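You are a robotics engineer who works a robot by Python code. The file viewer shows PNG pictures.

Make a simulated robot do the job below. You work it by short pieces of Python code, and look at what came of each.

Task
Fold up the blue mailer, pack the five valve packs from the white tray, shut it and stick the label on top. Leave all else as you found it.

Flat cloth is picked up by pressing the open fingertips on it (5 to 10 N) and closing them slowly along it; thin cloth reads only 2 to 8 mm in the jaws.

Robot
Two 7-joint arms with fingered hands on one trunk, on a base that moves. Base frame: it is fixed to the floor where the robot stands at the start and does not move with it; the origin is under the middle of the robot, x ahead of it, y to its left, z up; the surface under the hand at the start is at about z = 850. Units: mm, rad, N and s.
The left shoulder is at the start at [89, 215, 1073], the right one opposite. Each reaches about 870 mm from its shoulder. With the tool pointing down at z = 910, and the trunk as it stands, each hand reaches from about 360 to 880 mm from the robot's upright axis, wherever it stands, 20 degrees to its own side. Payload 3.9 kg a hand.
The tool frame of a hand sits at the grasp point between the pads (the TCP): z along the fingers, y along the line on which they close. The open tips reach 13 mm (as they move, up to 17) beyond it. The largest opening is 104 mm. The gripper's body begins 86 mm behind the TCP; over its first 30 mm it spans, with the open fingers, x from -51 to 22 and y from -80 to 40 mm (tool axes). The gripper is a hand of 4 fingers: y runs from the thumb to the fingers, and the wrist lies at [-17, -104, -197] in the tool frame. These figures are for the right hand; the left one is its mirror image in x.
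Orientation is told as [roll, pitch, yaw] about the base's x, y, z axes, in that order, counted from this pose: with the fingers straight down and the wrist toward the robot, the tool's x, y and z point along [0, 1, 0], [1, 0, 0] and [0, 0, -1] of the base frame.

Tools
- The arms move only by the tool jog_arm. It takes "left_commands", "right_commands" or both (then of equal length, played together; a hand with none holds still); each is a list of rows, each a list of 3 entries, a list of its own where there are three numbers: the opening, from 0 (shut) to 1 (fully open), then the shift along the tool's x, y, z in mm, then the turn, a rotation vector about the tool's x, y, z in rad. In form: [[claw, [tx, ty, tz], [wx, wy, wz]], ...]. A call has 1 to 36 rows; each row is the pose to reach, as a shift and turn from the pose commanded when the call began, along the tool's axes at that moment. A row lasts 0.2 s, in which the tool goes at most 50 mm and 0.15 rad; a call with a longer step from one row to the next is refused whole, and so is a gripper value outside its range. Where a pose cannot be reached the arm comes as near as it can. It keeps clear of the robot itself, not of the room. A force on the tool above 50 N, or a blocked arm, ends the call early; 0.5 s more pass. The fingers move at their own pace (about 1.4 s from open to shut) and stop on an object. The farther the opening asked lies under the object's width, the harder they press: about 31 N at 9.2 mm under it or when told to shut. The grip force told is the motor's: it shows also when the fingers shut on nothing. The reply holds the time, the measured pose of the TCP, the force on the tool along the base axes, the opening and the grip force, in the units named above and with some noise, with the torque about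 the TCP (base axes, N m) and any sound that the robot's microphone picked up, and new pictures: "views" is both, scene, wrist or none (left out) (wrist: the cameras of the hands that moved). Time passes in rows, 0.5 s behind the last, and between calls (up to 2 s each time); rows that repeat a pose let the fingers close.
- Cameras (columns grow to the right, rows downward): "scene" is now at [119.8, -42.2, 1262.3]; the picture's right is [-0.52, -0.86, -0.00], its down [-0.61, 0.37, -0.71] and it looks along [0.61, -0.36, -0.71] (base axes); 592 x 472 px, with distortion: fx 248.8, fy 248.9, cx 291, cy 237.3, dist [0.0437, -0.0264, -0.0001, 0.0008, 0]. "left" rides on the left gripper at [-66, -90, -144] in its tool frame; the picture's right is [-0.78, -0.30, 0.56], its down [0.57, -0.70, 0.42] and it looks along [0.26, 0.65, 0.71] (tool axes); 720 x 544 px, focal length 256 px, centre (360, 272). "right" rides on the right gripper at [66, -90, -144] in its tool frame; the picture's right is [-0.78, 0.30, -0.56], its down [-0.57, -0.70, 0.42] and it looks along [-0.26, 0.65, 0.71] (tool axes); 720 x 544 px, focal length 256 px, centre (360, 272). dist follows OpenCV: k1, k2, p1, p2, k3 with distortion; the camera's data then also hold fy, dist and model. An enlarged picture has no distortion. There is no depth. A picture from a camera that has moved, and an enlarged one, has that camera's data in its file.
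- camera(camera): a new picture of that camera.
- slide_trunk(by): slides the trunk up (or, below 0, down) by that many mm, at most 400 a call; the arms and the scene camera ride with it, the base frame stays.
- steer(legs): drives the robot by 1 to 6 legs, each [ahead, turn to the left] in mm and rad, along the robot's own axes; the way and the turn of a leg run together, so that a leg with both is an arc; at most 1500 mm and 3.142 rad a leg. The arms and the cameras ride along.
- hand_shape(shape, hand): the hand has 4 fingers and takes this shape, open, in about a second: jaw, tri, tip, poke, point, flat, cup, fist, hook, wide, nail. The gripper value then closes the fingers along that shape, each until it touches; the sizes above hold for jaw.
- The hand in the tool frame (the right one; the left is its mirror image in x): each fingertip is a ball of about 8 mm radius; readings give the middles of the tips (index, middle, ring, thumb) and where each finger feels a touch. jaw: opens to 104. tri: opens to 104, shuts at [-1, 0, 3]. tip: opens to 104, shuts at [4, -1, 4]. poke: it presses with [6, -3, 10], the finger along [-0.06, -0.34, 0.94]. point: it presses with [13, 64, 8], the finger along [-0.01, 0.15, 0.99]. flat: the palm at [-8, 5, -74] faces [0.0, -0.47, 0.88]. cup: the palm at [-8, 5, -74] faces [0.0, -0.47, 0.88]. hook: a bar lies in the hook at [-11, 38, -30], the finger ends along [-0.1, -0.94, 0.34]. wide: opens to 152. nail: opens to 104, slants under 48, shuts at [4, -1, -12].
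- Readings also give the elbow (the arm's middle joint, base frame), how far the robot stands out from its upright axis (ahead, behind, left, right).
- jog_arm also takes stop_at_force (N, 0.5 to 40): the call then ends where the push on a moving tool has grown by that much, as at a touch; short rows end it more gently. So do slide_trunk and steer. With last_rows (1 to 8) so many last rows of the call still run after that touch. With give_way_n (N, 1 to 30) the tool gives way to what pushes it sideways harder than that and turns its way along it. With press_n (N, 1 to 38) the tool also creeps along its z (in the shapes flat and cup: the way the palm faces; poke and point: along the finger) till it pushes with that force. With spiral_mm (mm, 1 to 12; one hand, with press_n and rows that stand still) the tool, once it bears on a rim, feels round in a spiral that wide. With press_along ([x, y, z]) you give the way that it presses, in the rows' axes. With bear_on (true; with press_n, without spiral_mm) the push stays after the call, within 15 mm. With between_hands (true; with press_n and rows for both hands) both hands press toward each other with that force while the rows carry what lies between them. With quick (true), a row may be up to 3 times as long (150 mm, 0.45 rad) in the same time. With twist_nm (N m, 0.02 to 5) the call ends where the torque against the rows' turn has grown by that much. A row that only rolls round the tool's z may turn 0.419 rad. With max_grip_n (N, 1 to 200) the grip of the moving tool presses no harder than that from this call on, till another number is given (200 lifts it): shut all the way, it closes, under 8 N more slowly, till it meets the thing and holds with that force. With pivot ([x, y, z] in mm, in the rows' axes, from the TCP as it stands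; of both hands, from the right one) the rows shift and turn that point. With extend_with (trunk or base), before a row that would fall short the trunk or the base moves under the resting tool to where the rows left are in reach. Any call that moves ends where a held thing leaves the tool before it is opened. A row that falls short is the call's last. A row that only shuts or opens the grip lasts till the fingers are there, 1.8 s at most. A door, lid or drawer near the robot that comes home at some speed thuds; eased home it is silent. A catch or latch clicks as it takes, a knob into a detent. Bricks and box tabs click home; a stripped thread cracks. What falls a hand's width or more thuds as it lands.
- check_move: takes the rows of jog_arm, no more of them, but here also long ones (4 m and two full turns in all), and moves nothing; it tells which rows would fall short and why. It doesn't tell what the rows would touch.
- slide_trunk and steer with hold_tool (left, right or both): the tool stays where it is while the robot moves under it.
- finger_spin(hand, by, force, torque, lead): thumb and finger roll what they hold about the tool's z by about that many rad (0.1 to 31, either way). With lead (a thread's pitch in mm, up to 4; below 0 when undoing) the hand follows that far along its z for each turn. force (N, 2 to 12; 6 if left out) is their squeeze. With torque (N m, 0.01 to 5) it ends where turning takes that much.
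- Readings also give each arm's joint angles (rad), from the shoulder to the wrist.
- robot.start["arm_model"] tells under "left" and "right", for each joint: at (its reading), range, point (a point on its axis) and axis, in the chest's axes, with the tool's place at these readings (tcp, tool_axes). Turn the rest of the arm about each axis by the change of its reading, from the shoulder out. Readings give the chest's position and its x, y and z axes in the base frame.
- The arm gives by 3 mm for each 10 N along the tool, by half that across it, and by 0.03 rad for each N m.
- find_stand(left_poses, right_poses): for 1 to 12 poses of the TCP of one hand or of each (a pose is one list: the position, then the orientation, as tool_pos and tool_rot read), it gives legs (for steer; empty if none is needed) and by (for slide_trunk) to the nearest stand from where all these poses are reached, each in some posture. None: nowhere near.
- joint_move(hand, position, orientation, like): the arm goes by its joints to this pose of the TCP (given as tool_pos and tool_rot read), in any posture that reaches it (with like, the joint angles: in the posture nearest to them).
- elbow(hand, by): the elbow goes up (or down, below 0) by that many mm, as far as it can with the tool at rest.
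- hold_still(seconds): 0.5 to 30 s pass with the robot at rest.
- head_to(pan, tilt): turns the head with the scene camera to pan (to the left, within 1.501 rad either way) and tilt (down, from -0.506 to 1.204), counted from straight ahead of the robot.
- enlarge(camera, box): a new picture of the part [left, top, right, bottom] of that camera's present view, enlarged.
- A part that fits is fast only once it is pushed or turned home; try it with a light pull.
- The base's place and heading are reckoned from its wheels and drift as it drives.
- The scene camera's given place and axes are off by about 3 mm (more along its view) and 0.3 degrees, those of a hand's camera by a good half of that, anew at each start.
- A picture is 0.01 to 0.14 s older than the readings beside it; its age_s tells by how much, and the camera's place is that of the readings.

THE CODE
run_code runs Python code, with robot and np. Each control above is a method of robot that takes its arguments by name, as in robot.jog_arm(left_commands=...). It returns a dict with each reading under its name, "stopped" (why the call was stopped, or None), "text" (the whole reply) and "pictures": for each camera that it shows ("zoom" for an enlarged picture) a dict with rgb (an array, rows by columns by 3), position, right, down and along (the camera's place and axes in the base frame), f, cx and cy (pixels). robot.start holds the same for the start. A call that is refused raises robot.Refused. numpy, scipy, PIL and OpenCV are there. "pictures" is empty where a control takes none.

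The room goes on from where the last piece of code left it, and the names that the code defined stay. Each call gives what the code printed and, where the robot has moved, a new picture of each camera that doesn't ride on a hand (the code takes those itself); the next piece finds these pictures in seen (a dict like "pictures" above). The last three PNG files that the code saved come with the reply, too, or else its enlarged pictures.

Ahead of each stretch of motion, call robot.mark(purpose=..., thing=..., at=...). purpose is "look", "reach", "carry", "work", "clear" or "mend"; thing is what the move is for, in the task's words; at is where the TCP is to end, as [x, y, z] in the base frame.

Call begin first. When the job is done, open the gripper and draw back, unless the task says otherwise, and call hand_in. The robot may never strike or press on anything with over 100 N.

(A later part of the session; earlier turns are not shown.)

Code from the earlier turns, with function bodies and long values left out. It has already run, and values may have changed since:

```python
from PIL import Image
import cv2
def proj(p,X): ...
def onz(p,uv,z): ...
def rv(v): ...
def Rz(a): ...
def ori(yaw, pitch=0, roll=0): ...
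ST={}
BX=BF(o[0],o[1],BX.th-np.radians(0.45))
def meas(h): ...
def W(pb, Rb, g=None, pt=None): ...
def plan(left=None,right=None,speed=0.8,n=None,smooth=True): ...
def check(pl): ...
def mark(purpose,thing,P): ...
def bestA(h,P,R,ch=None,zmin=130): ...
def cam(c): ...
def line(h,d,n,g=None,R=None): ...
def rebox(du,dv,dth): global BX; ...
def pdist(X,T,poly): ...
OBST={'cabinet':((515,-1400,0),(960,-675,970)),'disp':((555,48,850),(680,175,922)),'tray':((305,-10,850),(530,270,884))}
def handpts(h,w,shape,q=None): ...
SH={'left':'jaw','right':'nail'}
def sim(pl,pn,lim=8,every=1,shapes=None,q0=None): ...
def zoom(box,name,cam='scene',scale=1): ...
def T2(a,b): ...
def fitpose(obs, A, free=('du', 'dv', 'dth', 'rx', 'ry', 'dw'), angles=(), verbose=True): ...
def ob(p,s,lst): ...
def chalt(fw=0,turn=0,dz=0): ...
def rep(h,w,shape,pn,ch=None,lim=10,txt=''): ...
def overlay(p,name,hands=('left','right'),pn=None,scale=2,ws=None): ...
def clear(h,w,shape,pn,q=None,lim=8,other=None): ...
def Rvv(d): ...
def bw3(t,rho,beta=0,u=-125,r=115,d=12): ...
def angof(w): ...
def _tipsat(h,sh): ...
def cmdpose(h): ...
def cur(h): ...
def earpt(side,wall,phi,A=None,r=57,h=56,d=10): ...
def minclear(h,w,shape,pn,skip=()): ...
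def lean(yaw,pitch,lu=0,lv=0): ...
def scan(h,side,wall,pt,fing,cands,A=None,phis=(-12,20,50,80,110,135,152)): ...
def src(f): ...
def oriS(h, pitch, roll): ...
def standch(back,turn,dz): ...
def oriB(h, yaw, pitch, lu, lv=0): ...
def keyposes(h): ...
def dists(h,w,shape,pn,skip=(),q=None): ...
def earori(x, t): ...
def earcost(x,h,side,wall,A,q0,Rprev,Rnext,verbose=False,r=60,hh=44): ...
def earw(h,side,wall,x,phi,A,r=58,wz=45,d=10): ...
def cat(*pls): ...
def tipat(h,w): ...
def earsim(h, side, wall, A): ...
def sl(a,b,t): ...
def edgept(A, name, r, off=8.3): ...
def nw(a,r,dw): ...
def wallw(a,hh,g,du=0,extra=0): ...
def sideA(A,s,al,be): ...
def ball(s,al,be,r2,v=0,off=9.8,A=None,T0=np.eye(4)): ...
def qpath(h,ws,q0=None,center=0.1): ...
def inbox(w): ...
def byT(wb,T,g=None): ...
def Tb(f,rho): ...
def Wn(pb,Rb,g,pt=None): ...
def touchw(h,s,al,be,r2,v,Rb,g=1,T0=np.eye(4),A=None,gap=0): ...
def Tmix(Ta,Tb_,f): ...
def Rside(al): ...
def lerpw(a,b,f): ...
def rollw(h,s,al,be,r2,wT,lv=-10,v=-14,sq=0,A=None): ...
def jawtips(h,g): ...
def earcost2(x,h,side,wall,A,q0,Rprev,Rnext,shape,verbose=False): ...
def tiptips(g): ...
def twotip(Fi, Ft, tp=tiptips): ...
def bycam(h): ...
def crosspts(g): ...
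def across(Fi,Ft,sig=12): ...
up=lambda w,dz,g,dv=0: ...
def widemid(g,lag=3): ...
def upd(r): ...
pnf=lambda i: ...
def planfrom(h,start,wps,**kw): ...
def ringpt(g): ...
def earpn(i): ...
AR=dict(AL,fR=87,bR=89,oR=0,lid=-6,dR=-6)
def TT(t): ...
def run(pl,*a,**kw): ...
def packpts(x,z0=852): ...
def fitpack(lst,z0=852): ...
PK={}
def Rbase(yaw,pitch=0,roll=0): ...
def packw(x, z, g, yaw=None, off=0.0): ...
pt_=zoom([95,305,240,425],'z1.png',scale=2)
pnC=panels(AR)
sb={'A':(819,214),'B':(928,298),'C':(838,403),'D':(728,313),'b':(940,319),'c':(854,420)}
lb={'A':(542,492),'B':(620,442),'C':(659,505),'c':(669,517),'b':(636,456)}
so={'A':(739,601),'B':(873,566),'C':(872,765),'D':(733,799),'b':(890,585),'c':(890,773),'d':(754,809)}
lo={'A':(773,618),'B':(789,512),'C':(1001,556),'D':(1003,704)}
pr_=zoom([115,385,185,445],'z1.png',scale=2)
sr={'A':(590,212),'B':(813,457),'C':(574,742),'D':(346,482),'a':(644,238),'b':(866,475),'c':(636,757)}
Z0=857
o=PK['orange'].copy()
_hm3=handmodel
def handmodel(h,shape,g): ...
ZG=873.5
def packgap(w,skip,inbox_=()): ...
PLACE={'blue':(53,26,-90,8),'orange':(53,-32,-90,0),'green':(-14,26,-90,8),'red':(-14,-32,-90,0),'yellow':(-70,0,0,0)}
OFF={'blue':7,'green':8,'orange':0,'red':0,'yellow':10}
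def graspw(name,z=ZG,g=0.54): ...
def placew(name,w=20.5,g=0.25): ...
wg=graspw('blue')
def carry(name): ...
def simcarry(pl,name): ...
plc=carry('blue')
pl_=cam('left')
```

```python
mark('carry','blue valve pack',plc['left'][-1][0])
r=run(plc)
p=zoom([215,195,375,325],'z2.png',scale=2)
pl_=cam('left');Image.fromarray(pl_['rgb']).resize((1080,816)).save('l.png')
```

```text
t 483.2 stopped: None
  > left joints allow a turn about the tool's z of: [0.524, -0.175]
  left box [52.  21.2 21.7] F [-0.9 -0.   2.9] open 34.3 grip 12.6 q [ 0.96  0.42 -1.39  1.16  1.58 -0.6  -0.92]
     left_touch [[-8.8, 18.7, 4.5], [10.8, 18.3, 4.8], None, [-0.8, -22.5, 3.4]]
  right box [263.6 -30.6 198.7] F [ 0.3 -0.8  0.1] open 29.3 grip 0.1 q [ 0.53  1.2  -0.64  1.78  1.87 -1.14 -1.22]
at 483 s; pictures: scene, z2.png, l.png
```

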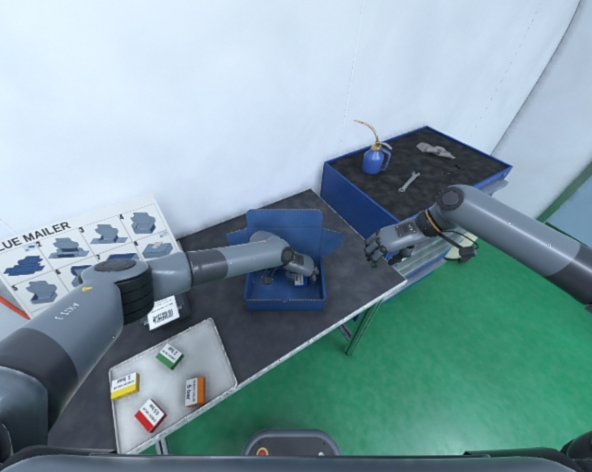

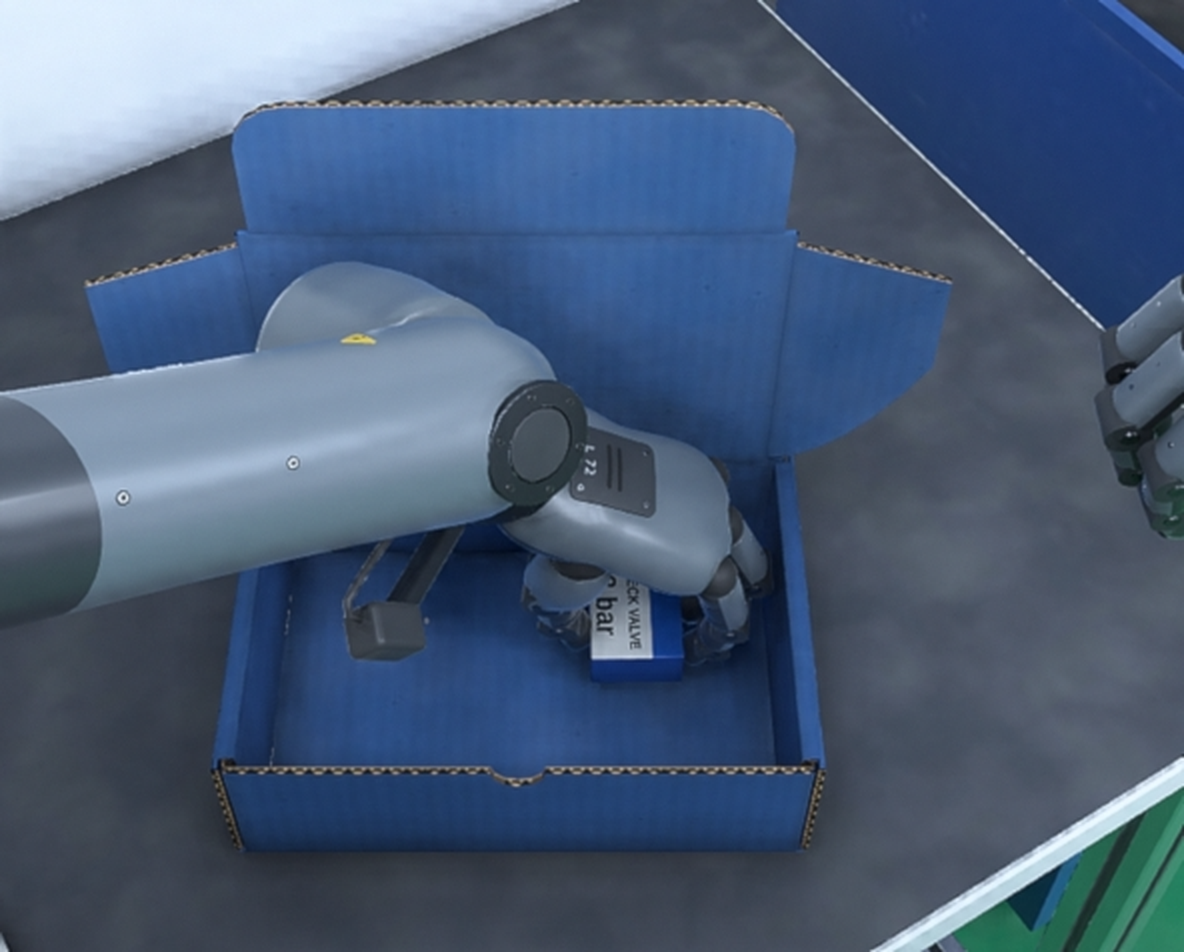

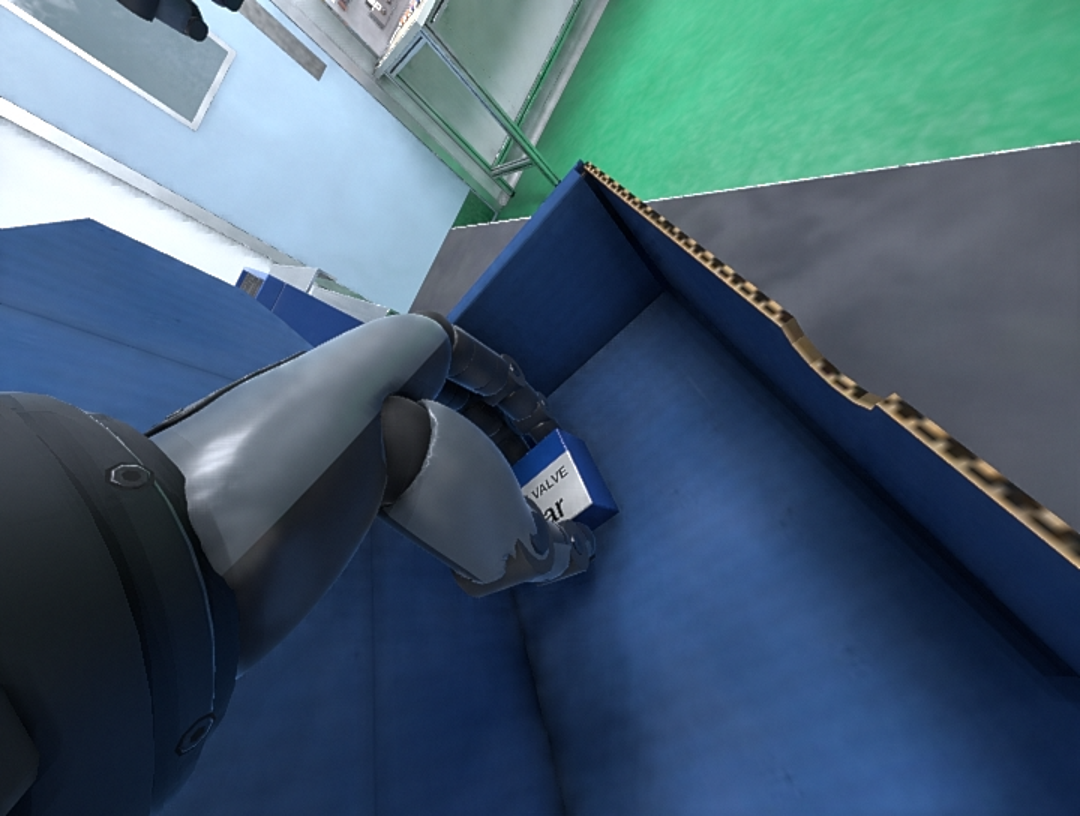

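```python
pt_=zoom([95,325,225,440],'z1.png',scale=2)
def packover(p,name,keys):
    im=cv2.resize(p['rgb'],None,fx=2,fy=2,interpolation=cv2.INTER_CUBIC)
    for k in keys:
        o=packpts(PK[k],Z0);uv=(proj(p,np.array([o[c] for c in 'ABCD']))+0.5)*2-0.5
        cv2.polylines(im,[np.int32(np.round(uv*8))],True,(255,0,255),1,cv2.LINE_AA,3)
    Image.fromarray(im).save(name)
packover(pt_,'z1.png',['green','yellow','red','orange'])
def nextpick(name):
    c=(*cur('left'),0.5);cb=inbox(c);wg=graspw(name);gb=inbox(wg)
    a=W(cb[0]+np.array([0,-1,26]),cb[1],0.5)
    b=W((cb[0][0]-6,min(cb[0][1],-5),98),cb[1],0.5)
    mid=W((-135,-100,112),sl(cb[1],gb[1],0.5),0.54)
    e=(wg[0]+np.array([-5,0,48]),wg[1],0.56);f=up(wg,20,0.55)
    return cat({'left':[c]},planfrom('left',c,[a,b,mid,e,f,wg]))
pln=nextpick('orange');sim(pln,pnC,lim=5);check(pln)
print([packgap(w,['blue']) for w in pln['left'][-5:]])
```

```text
0 l base/index0:4  
15 l tray/index0:1 tray/middle0:1 tray/thumb0:2  
16 l tray/thumb0:-19 tray/index0:-18 tray/middle0:-18 tray/index1:-4 tray/middle1:-4 tray/thumb1:1  
17 l tray/thumb0:-20 tray/index0:-19 tray/middle0:-19 tray/index1:-16 tray/middle1:-16 tray/thumb1:-10  [-0.04  1.5  -1.05  2.25  1.25 -0.3  -0.81]
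rows [18]
every row is in reach
left fingertips at the last pose, as now bent (base frame): [[343.0, 68.0, 868.0], [362.0, 62.0, 868.0], [388.0, 85.0, 936.0], [365.0, 118.0, 869.0]]
[{}, {}, {}, {'orange': (7.1, 'thumb0')}, {'orange': (6.1, 'thumb0')}]
at 483 s; pictures: scene, z1.png
```

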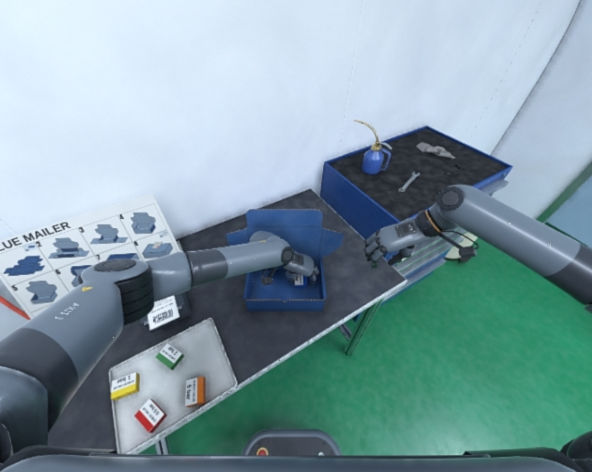

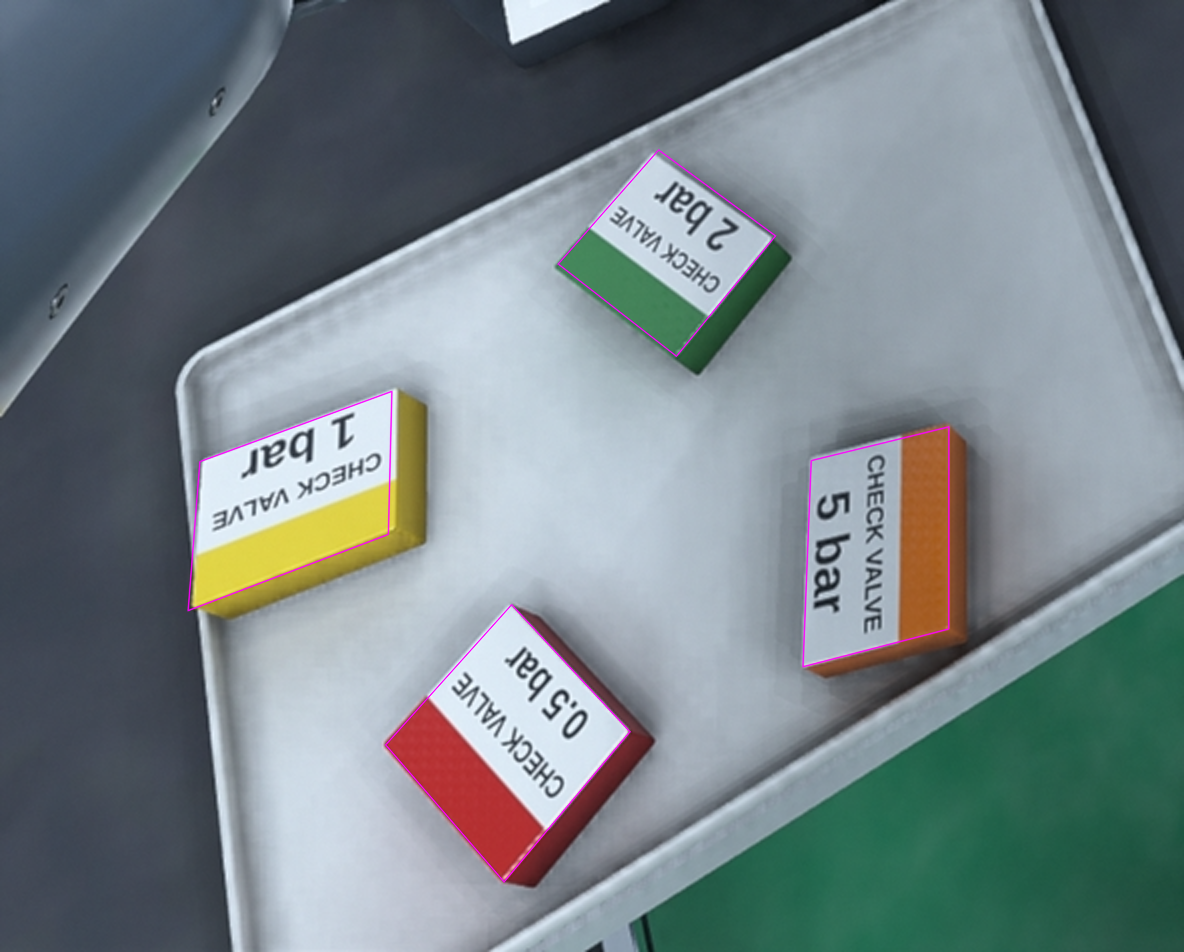

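```python
PK['yellow'][1]-=1.0
def grab():
    r=run(line('left',(0,0,0),1,g=0.25),max_grip_n=12,quiet=True)
    t=r.get('left_touch');print('open',r['left_opening'],'grip',r['left_finger_force'],'F',r['left_force'],t)
    assert 30<r['left_opening']<42 and t and t[0] and t[1] and t[3]
def reach(pln,prev,name):
    mark('clear',prev+' valve pack',pln['left'][4][0])
    r=run({'left':pln['left'][:1]},quiet=True)
    mark('reach',name+' valve pack',pln['left'][-1][0])
    r=run({'left':pln['left'][1:]},quiet=True)
    print(r['stopped'],r['left_force'],np.round(meas('left')[0]-pln['left'][-1][0],1),r['left_joint angles'],r.get('left_touch'),r.get('heard'))
    assert not r['stopped'] and np.linalg.norm(r['left_force'])<6 and np.linalg.norm(meas('left')[0]-pln['left'][-1][0])<6
reach(pln,'blue','orange');grab()
def placed(name):
    u,v,yaw,roll=PLACE[name];P=BX.p([u,v,0]);PK[name]=np.array([P[0],P[1],BX.th+np.radians(yaw+90),55,42,21])
placed('blue')
plc=carry('orange');simcarry(plc,'orange');check(plc)
p=zoom([215,195,375,325],'z2.png',scale=2);packover(p,'z2.png',[])
o=fitpack([(p,2,{'A':(591,610),'B':(591,660),'C':(682,660),'D':(680,610)})],853) if False else None
```

```text
None [-0.2, -0.4, 0.6] [-0.9  1.4 -4.7] [0.344, 1.536, -1.545, 2.224, 0.972, -0.113, -0.496] None None
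open 35.7 grip 11.8 F [-0.1, 1.5, -0.7] [[-8.8, 19.6, 3.4], [11.2, 18.8, 3.3], None, [0.0, -23.3, 2.6]]
0 l tray/thumb0:-19 tray/index0:-18 tray/middle0:-18 tray/index1:-3 tray/middle1:-3 tray/thumb1:2  
16 l   [ 0.76  0.41 -1.14  1.28  1.38 -0.83 -0.85]
pack {}
rows [17]
every row is in reach
left fingertips at the last pose, as now bent (base frame): [[446.0, -299.0, 866.0], [463.0, -309.0, 866.0], [495.0, -290.0, 929.0], [479.0, -256.0, 867.0]]
at 490 s; pictures: scene, z2.png
```

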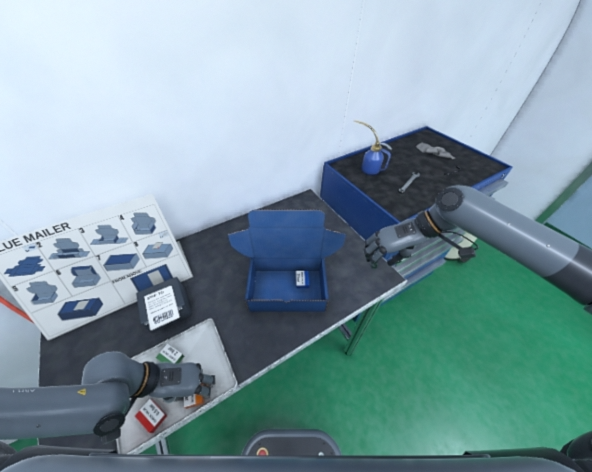

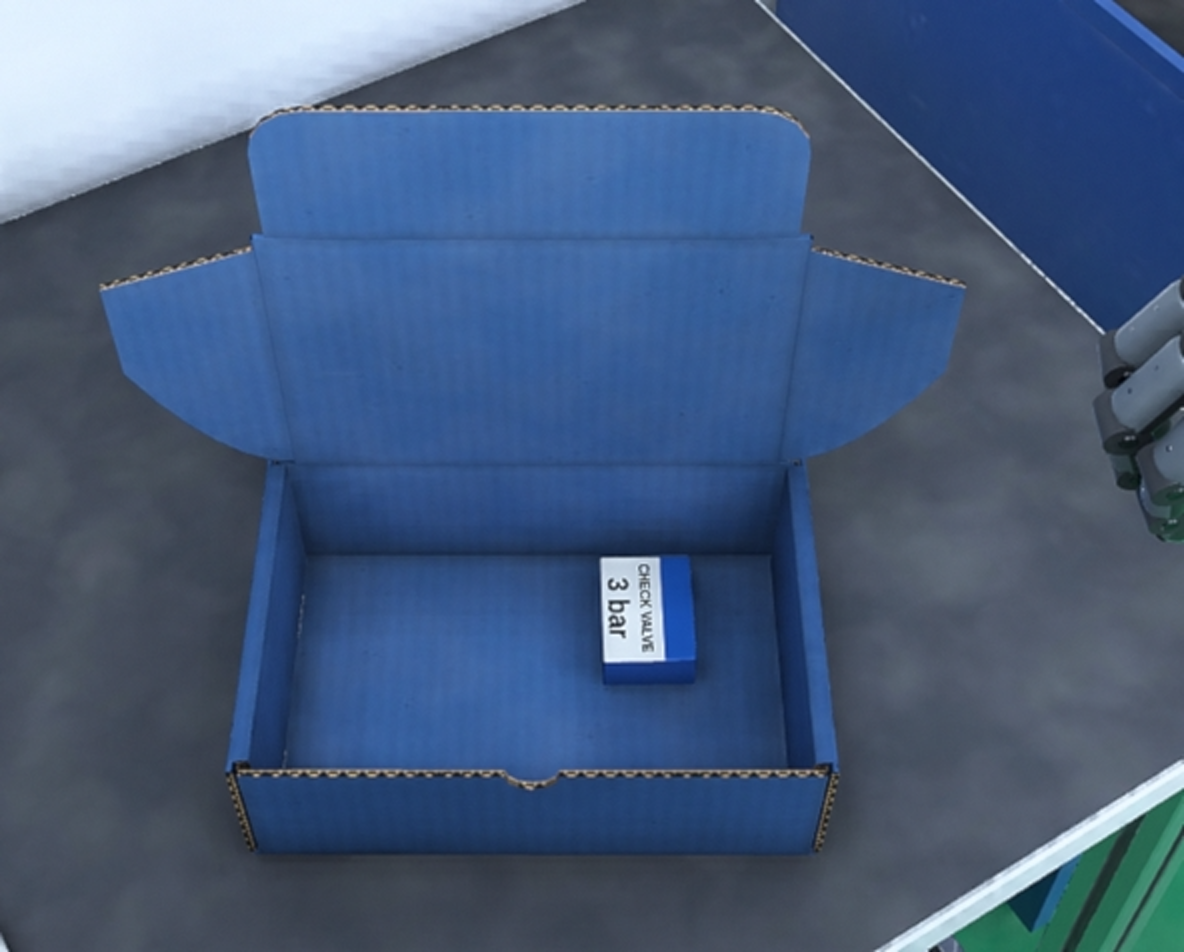

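```python
import inspect
print(PLACE,OFF,PK,AR)
p=zoom([215,195,375,325],'z2.png',scale=2)
```

```text
{'blue': (53, 31, -90, 8), 'orange': (53, -28, -90, 0), 'green': (-14, 31, -90, 8), 'red': (-14, -28, -90, 0), 'yellow': (-70, 0, 0, 0)} {'blue': 7, 'green': 8, 'orange': 0, 'red': 0, 'yellow': 10} {'blue': array([ 5.17764065e+02, -3.10135050e+02, -4.93230047e-01,  5.50000000e+01,
        4.20000000e+01,  2.10000000e+01]), 'green': array([475.        , 129.        ,  -2.59181394,  55.        ,
        42.        ,  21.        ]), 'yellow': array([455.5       , 242.5       ,  -1.69995069,  55.        ,
        42.        ,  21.        ]), 'orange': array([ 3.58385038e+02,  8.88509363e+01, -2.67696412e-01,  5.48189067e+01,
        4.14227758e+01,  2.12167309e+01]), 'red': array([360.11463935, 194.39501412,  -2.66476334,  55.10302823,
        41.39295379,  21.31849329])} {'front': 87.83, 'back': 91.06, 'lid': -0.44, 'tuck': 0, 'dL': 2.13, 'dR': 0.69, 'fL': 90, 'fR': 90, 'bL': 90, 'bR': 90, 'oL': 90, 'oR': 90, 'sL': 88, 'sR': 88, 'iL': 92, 'iR': 92}
at 490 s; pictures: z2.png
```

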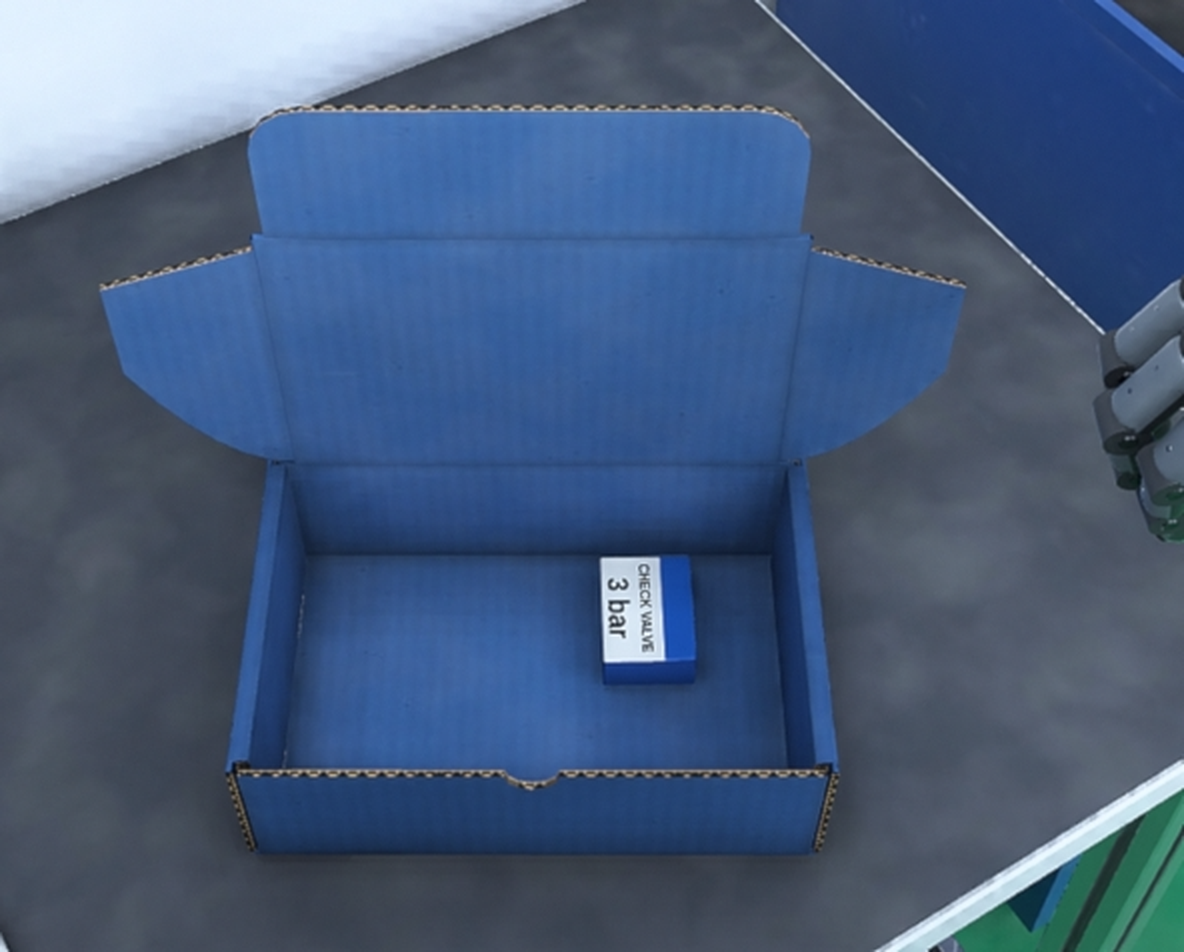

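```python
for k,(T,poly) in pnC.items(): print(k,np.round(poly,1).tolist())
overlay(p,'o.png',hands=(),pn=pnC,scale=2)
```

```text
base [[-121.5, -77.0], [121.5, -77.0], [121.5, 77.0], [-121.5, 77.0]]
front [[-118.5, -153.0], [118.5, -153.0], [118.5, -77.0], [-118.5, -77.0]]
back [[-118.5, 77.0], [118.5, 77.0], [118.5, 153.0], [-118.5, 153.0]]
lid [[-110.5, 153.0], [110.5, 153.0], [110.5, 304.0], [-110.5, 304.0]]
tuck [[-106, 304], [106, 304], [106, 354], [100, 368], [86, 374], [-86, 374], [-100, 368], [-106, 354]]
fR [[118.5, -80.0], [187.0, -80.0], [191.0, -84.0], [191.0, -135.0], [165.0, -148.5], [118.5, -151.0]]
bR [[118.5, 80.0], [187.0, 80.0], [191.0, 84.0], [191.0, 135.0], [165.0, 148.5], [118.5, 151.0]]
dR [[110.5, 156.5], [127.0, 162.0], [141.0, 173.0], [153.0, 186.0], [165.0, 202.0], [176.0, 219.0], [176.0, 274.0], [110.5, 297.0]]
oR [[121.5, -78.5], [197.5, -78.5], [197.5, 78.5], [121.5, 78.5]]
sR [[197.5, -74.0], [204.0, -74.0], [204.0, 74.0], [197.5, 74.0]]
iR [[204.0, -74.0], [278.0, -71.5], [278.0, 71.5], [204.0, 74.0]]
fL [[-118.5, -80.0], [-187.0, -80.0], [-191.0, -84.0], [-191.0, -135.0], [-165.0, -148.5], [-118.5, -151.0]]
bL [[-118.5, 80.0], [-187.0, 80.0], [-191.0, 84.0], [-191.0, 135.0], [-165.0, 148.5], [-118.5, 151.0]]
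dL [[-110.5, 156.5], [-127.0, 162.0], [-141.0, 173.0], [-153.0, 186.0], [-165.0, 202.0], [-176.0, 219.0], [-176.0, 274.0], [-110.5, 297.0]]
oL [[-121.5, -78.5], [-197.5, -78.5], [-197.5, 78.5], [-121.5, 78.5]]
sL [[-197.5, -74.0], [-204.0, -74.0], [-204.0, 74.0], [-197.5, 74.0]]
iL [[-204.0, -74.0], [-278.0, -71.5], [-278.0, 71.5], [-204.0, 74.0]]
at 490 s; pictures: o.png
```

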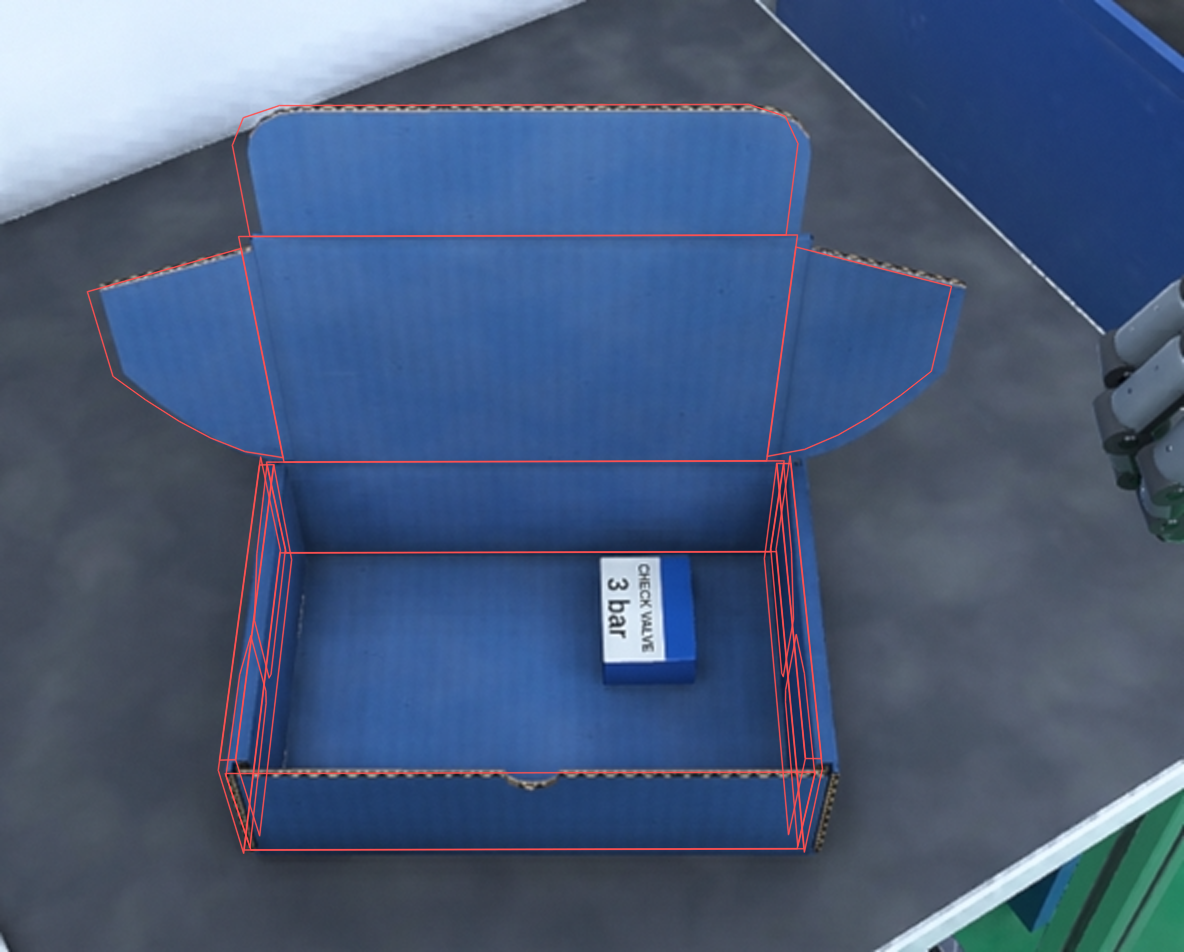

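```python
obs=ob(p,2,[((234,773),'front',(-118.5,-153),0),((827,772),'front',(118.5,-153),0),((505,773),'front',(-10.5,-153),0),((558,773),'front',(10.5,-153),0),
 ((252,235),'lid',(-110.5,304),0),((811,235),'lid',(110.5,304),0),((101,288),'dL',(-176,274),0),((965,286),'dR',(176,274),0),((253,853),'base',(-121.5,-78),-1.5),((817,853),'base',(121.5,-78),-1.5)])
res,pn=fitpose(obs,AR,free=('du','dv','dth'),angles=('front','lid'))
for uv in [(600,557),(690,556),(695,660),(604,662)]:
    print(BX.inv(onz(p,np.array(uv)/2,850+2.5+21)).round(1))
p1=zoom([95,325,225,440],'z1.png',scale=2)
im=cv2.resize(p1['rgb'],None,fx=2,fy=2,interpolation=cv2.INTER_CUBIC)
for n in ('green','red','yellow','orange'):
    o=packpts(PK[n],Z0)
    for k,X in o.items():
        if k.isupper():
            uv=(proj(p1,X)[0]+0.5)*2-0.5;cv2.circle(im,(int(uv[0]),int(uv[1])),4,(255,0,255),1)
Image.fromarray(im).save('z1.png')
```

```text
{'du': 5.28, 'dv': -0.48, 'dth': -0.24, 'front': 87.83, 'lid': -0.71} res [ 1.1 -0.2 -0.1  0.5  0.1 -0.1 -0.1 -0.  -0.  -0.3 -0.1 -0.3 -0.3  0.5
 -0.2  0.2  0.7 -0.2 -1.1  0.2]
[35.  58.9 23.5]
[77.7 59.3 23.5]
[77.3  3.1 23.5]
[36.   2.1 23.5]
at 490 s; pictures: z1.png
```

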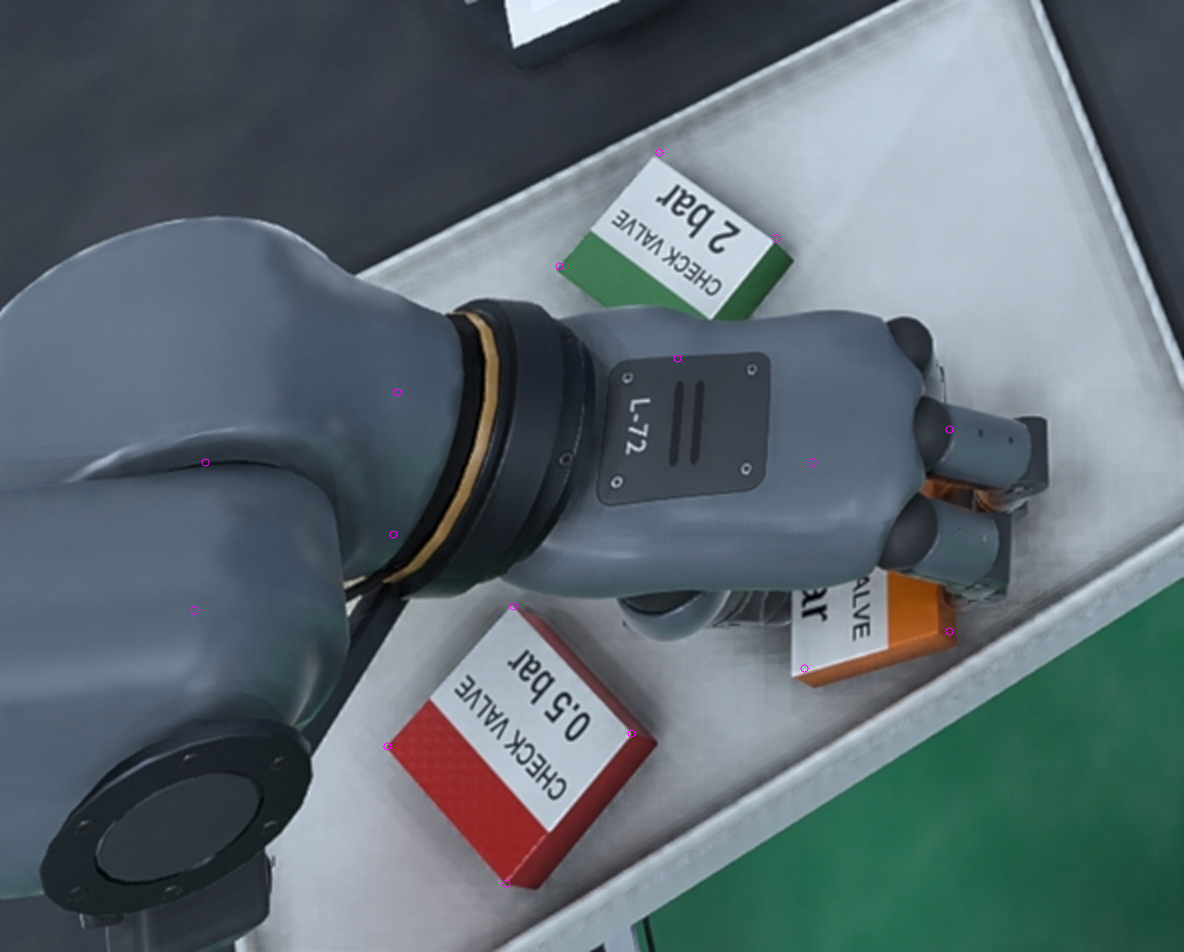

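```python
Pb=np.mean([onz(p,np.array(uv)/2,873.5) for uv in [(600,557),(690,556),(695,660),(604,662)]],0)
rebox(5.28,-0.48,-0.24)
PK['blue'][:2]=Pb[:2];print(BX.inv(Pb))
PLACE['orange']=(50,-29,-90,0);PLACE['green']=(-16,31,-90,8);PLACE['red']=(-16,-29,-90,0)
plc=carry('orange');simcarry(plc,'orange');check(plc)
wp=placew('orange')
sim({'left':[wp,(wp[0],wp[1],0.5)]},pnC,lim=15,every=1)
print(meas('left'),cur('left'))
```

```text
BX [ 512.63037616 -253.19794372  850.        ] -28.499999999999993
[51.12603735 31.54331543 23.5       ]
0 l tray/thumb0:-19 tray/index0:-18 tray/middle0:-18 tray/index1:-3 tray/middle1:-3 tray/thumb1:2  
16 l   [ 0.76  0.41 -1.14  1.28  1.38 -0.83 -0.85]
pack {}
rows [17]
every row is in reach
left fingertips at the last pose, as now bent (base frame): [[443.0, -300.0, 866.0], [461.0, -310.0, 866.0], [493.0, -291.0, 929.0], [477.0, -257.0, 867.0]]
0 l base/index0:6 base/middle0:6 base/thumb0:7 table/index0:9 table/middle0:9 table/thumb0:10 iR/index2:14  
1 l base/index0:6 base/middle0:6 base/thumb0:7 table/index0:9 table/middle0:9 table/thumb0:10 iR/index2:10  [ 0.85  0.45 -1.28  1.29  1.49 -0.74 -0.83]
(array([357.7,  90.5, 868.8]), array([[ 0.96529949, -0.26113948,  0.00174872],
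       [-0.26114342, -0.96529642,  0.00263476],
       [ 0.001     , -0.003     , -0.999995  ]])) (array([358.38503767,  88.85093627, 873.5       ]), array([[ 0.96438278, -0.2645106 ,  0.        ],
       [-0.2645106 , -0.96438278, -0.        ],
       [ 0.        ,  0.        , -1.        ]]))
at 490 s; pictures: scene
```

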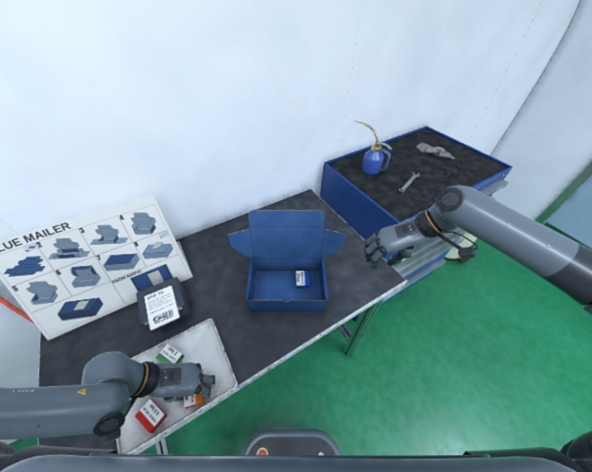

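```python
def carry(name,w=20.5):
    c=(*cur('left'),0.25);wp=placew(name,w);pb=inbox(wp)
    a=(c[0]+np.array([-4,0,40]),c[1],0.25)
    mid=W((-130,-95,118),sl(inbox(c)[1],pb[1],0.55),0.25)
    b=W((pb[0][0],min(pb[0][1],0),100),pb[1],0.25)
    d=W(pb[0]+np.array([0,0,22]),pb[1],0.25)
    return plan(left=[a,mid,b,d,wp])
plc=carry('orange',17.0)
mark('carry','orange valve pack',plc['left'][-1][0])
r=run(plc)
print(np.round(meas('left')[0]-plc['left'][-1][0],1))
p=zoom([215,195,375,325],'z2.png',scale=2)
```

```text
t 494.6 stopped: None
  > left joints allow a turn about the tool's z of: [0.698, -0.175]
  left box [ 49.  -29.6  18.5] F [ 1.9 -0.3  3.6] open 35.1 grip 11.9 q [ 0.97  0.48 -1.46  1.28  1.66 -0.62 -0.84]
     left_touch [[-9.3, 20.4, 4.0], [11.4, 18.6, 3.8], None, [-0.3, -22.6, 2.7]]
  right box [258.4 -28.4 199.1] F [ 0.1 -0.4 -0.3] open 29.3 grip 0.1 q [ 0.54  1.21 -0.66  1.78  1.88 -1.13 -1.23]
[-0.1  1.2  1.5]
at 495 s; pictures: scene, z2.png
```

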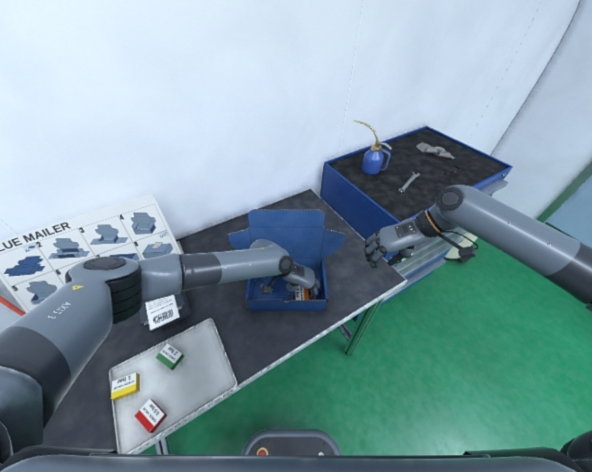

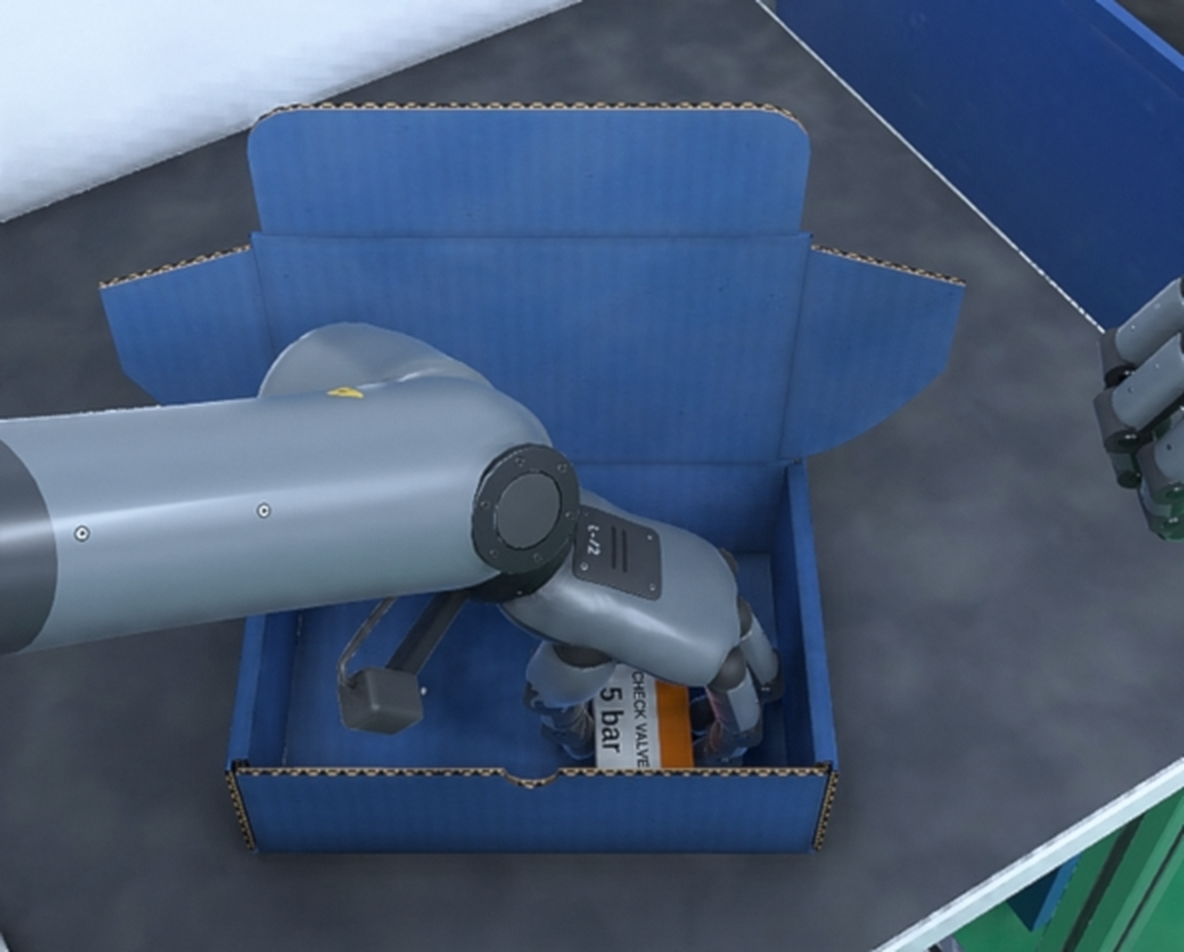

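```python
pln=nextpick('green');sim(pln,pnC,lim=8)
check(pln)
print(len(pln['left']))
```

```text
0 l base/index0:2 base/middle0:2 base/thumb0:3 table/index0:5 table/middle0:5 table/thumb0:6  
14 l tray/index0:0 tray/thumb0:3 tray/middle0:3  
15 l tray/thumb0:-19 tray/index0:-18 tray/middle0:-18 tray/index1:-6 tray/middle1:-3 tray/thumb1:1  
16 l tray/thumb0:-20 tray/index0:-19 tray/middle0:-19 tray/index1:-17 tray/middle1:-14 tray/thumb1:-10 tray/index2:5  [-0.45  1.3  -0.67  1.97 -0.33 -0.25  1.04]
rows [17]
every row is in reach
left fingertips at the last pose, as now bent (base frame): [[473.0, 99.0, 867.0], [490.0, 110.0, 870.0], [483.0, 139.0, 941.0], [453.0, 149.0, 870.0]]
17
at 495 s; pictures: scene
```

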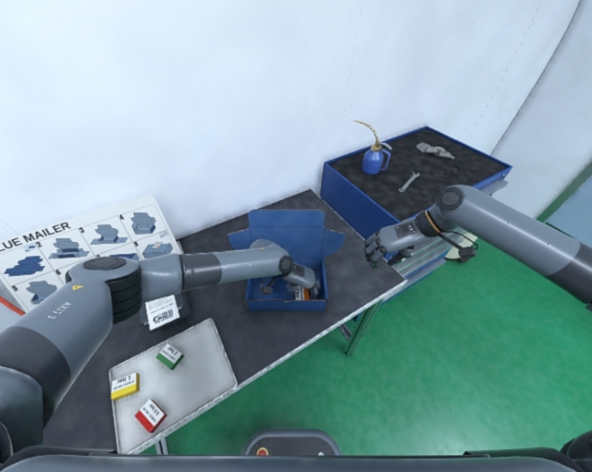

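```python
pln['left'][0]=up(pln['left'][0],3,0.5)
reach(pln,'orange','green');placed('orange')
p=zoom([215,195,375,325],'z2.png',scale=2);p1=zoom([95,275,245,425],'z1.png',scale=2)
```

```text
None [-0.5, 0.5, -0.4] [ 1.2 -0.3 -2.7] [-0.419, 1.33, -0.709, 1.96, -0.401, -0.243, 1.148] None None
at 499 s; pictures: scene, z2.png, z1.png
```

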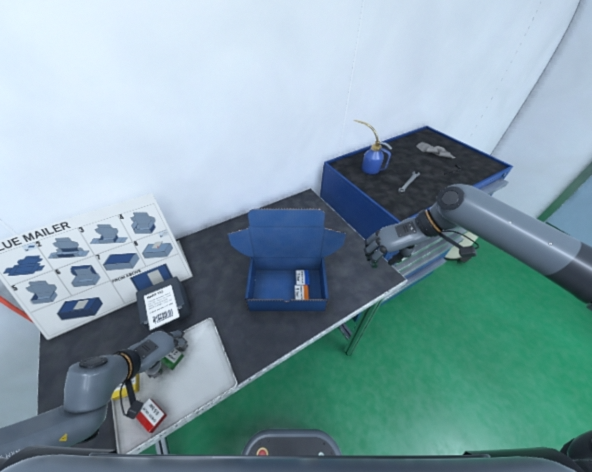

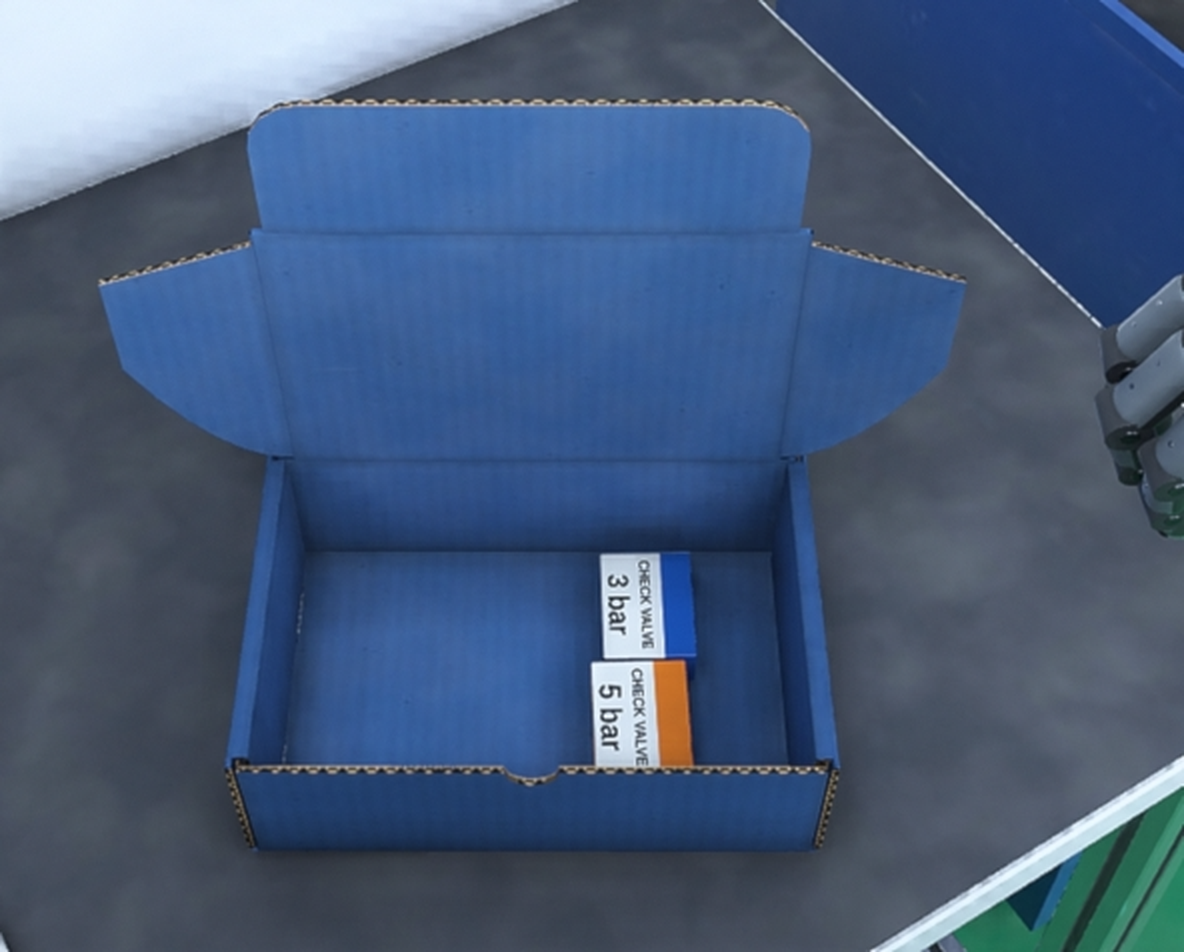

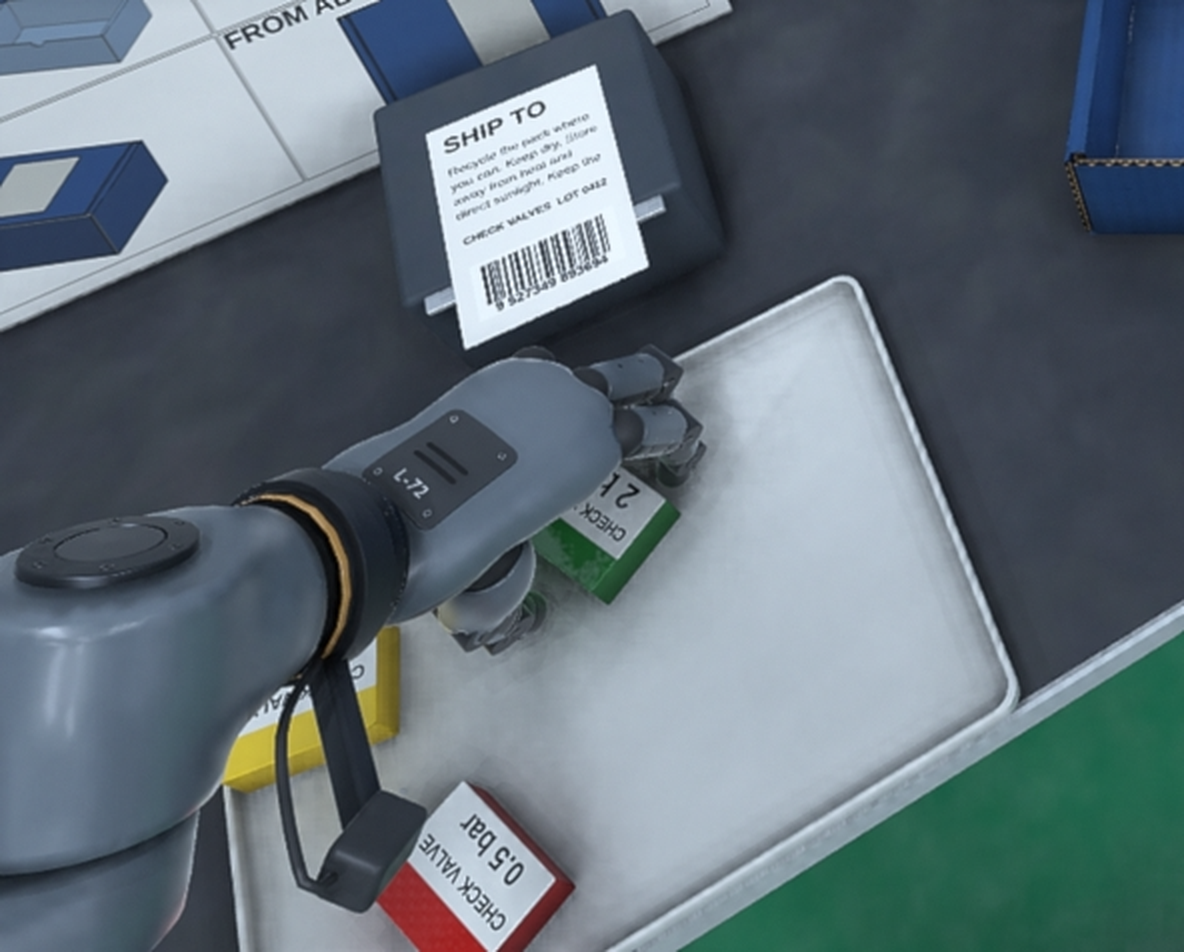

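```python
Po=onz(p,np.array([638,661])/2,873.5);print(BX.inv(Po))
PK['orange'][:2]=BX.p(BX.inv(Po)+np.array([0,-27.5,0]))[:2]
grab();print(np.round(meas('left')[0]-cur('left')[0],1))
plc=carry('green',19.5);simcarry(plc,'green');check(plc)
wp=placew('green',19.5)
for g in(0.25,0.5): print(packgap((wp[0],wp[1],g),'green') if 'packgap' in globals() else '')
```

```text
[46.10315109  1.53645203 23.5       ]
open 37.3 grip 11.8 F [0.3, -0.4, 1.0] [[-8.4, 19.5, 4.2], [11.0, 20.4, 3.7], None, [-0.7, -22.3, 3.3]]
[ 1.2 -0.1 -3.1]
0 l tray/thumb0:-19 tray/index0:-18 tray/middle0:-18 tray/index1:-5 tray/middle1:-2 tray/thumb1:2  
1 l tray/index0:4  
15 l base/index0:3  [ 0.84  0.55 -1.23  1.25  1.55 -0.69 -1.05]
pack {}
rows [16]
every row is in reach
left fingertips at the last pose, as now bent (base frame): [[520.0, -267.0, 863.0], [537.0, -278.0, 867.0], [562.0, -253.0, 931.0], [553.0, -225.0, 866.0]]
{'blue': (10.4, 'index1'), 'orange': (7.2, 'index0')}
{'blue': (0.6, 'index0'), 'orange': (-0.2, 'index0')}
at 500 s; pictures: scene
```

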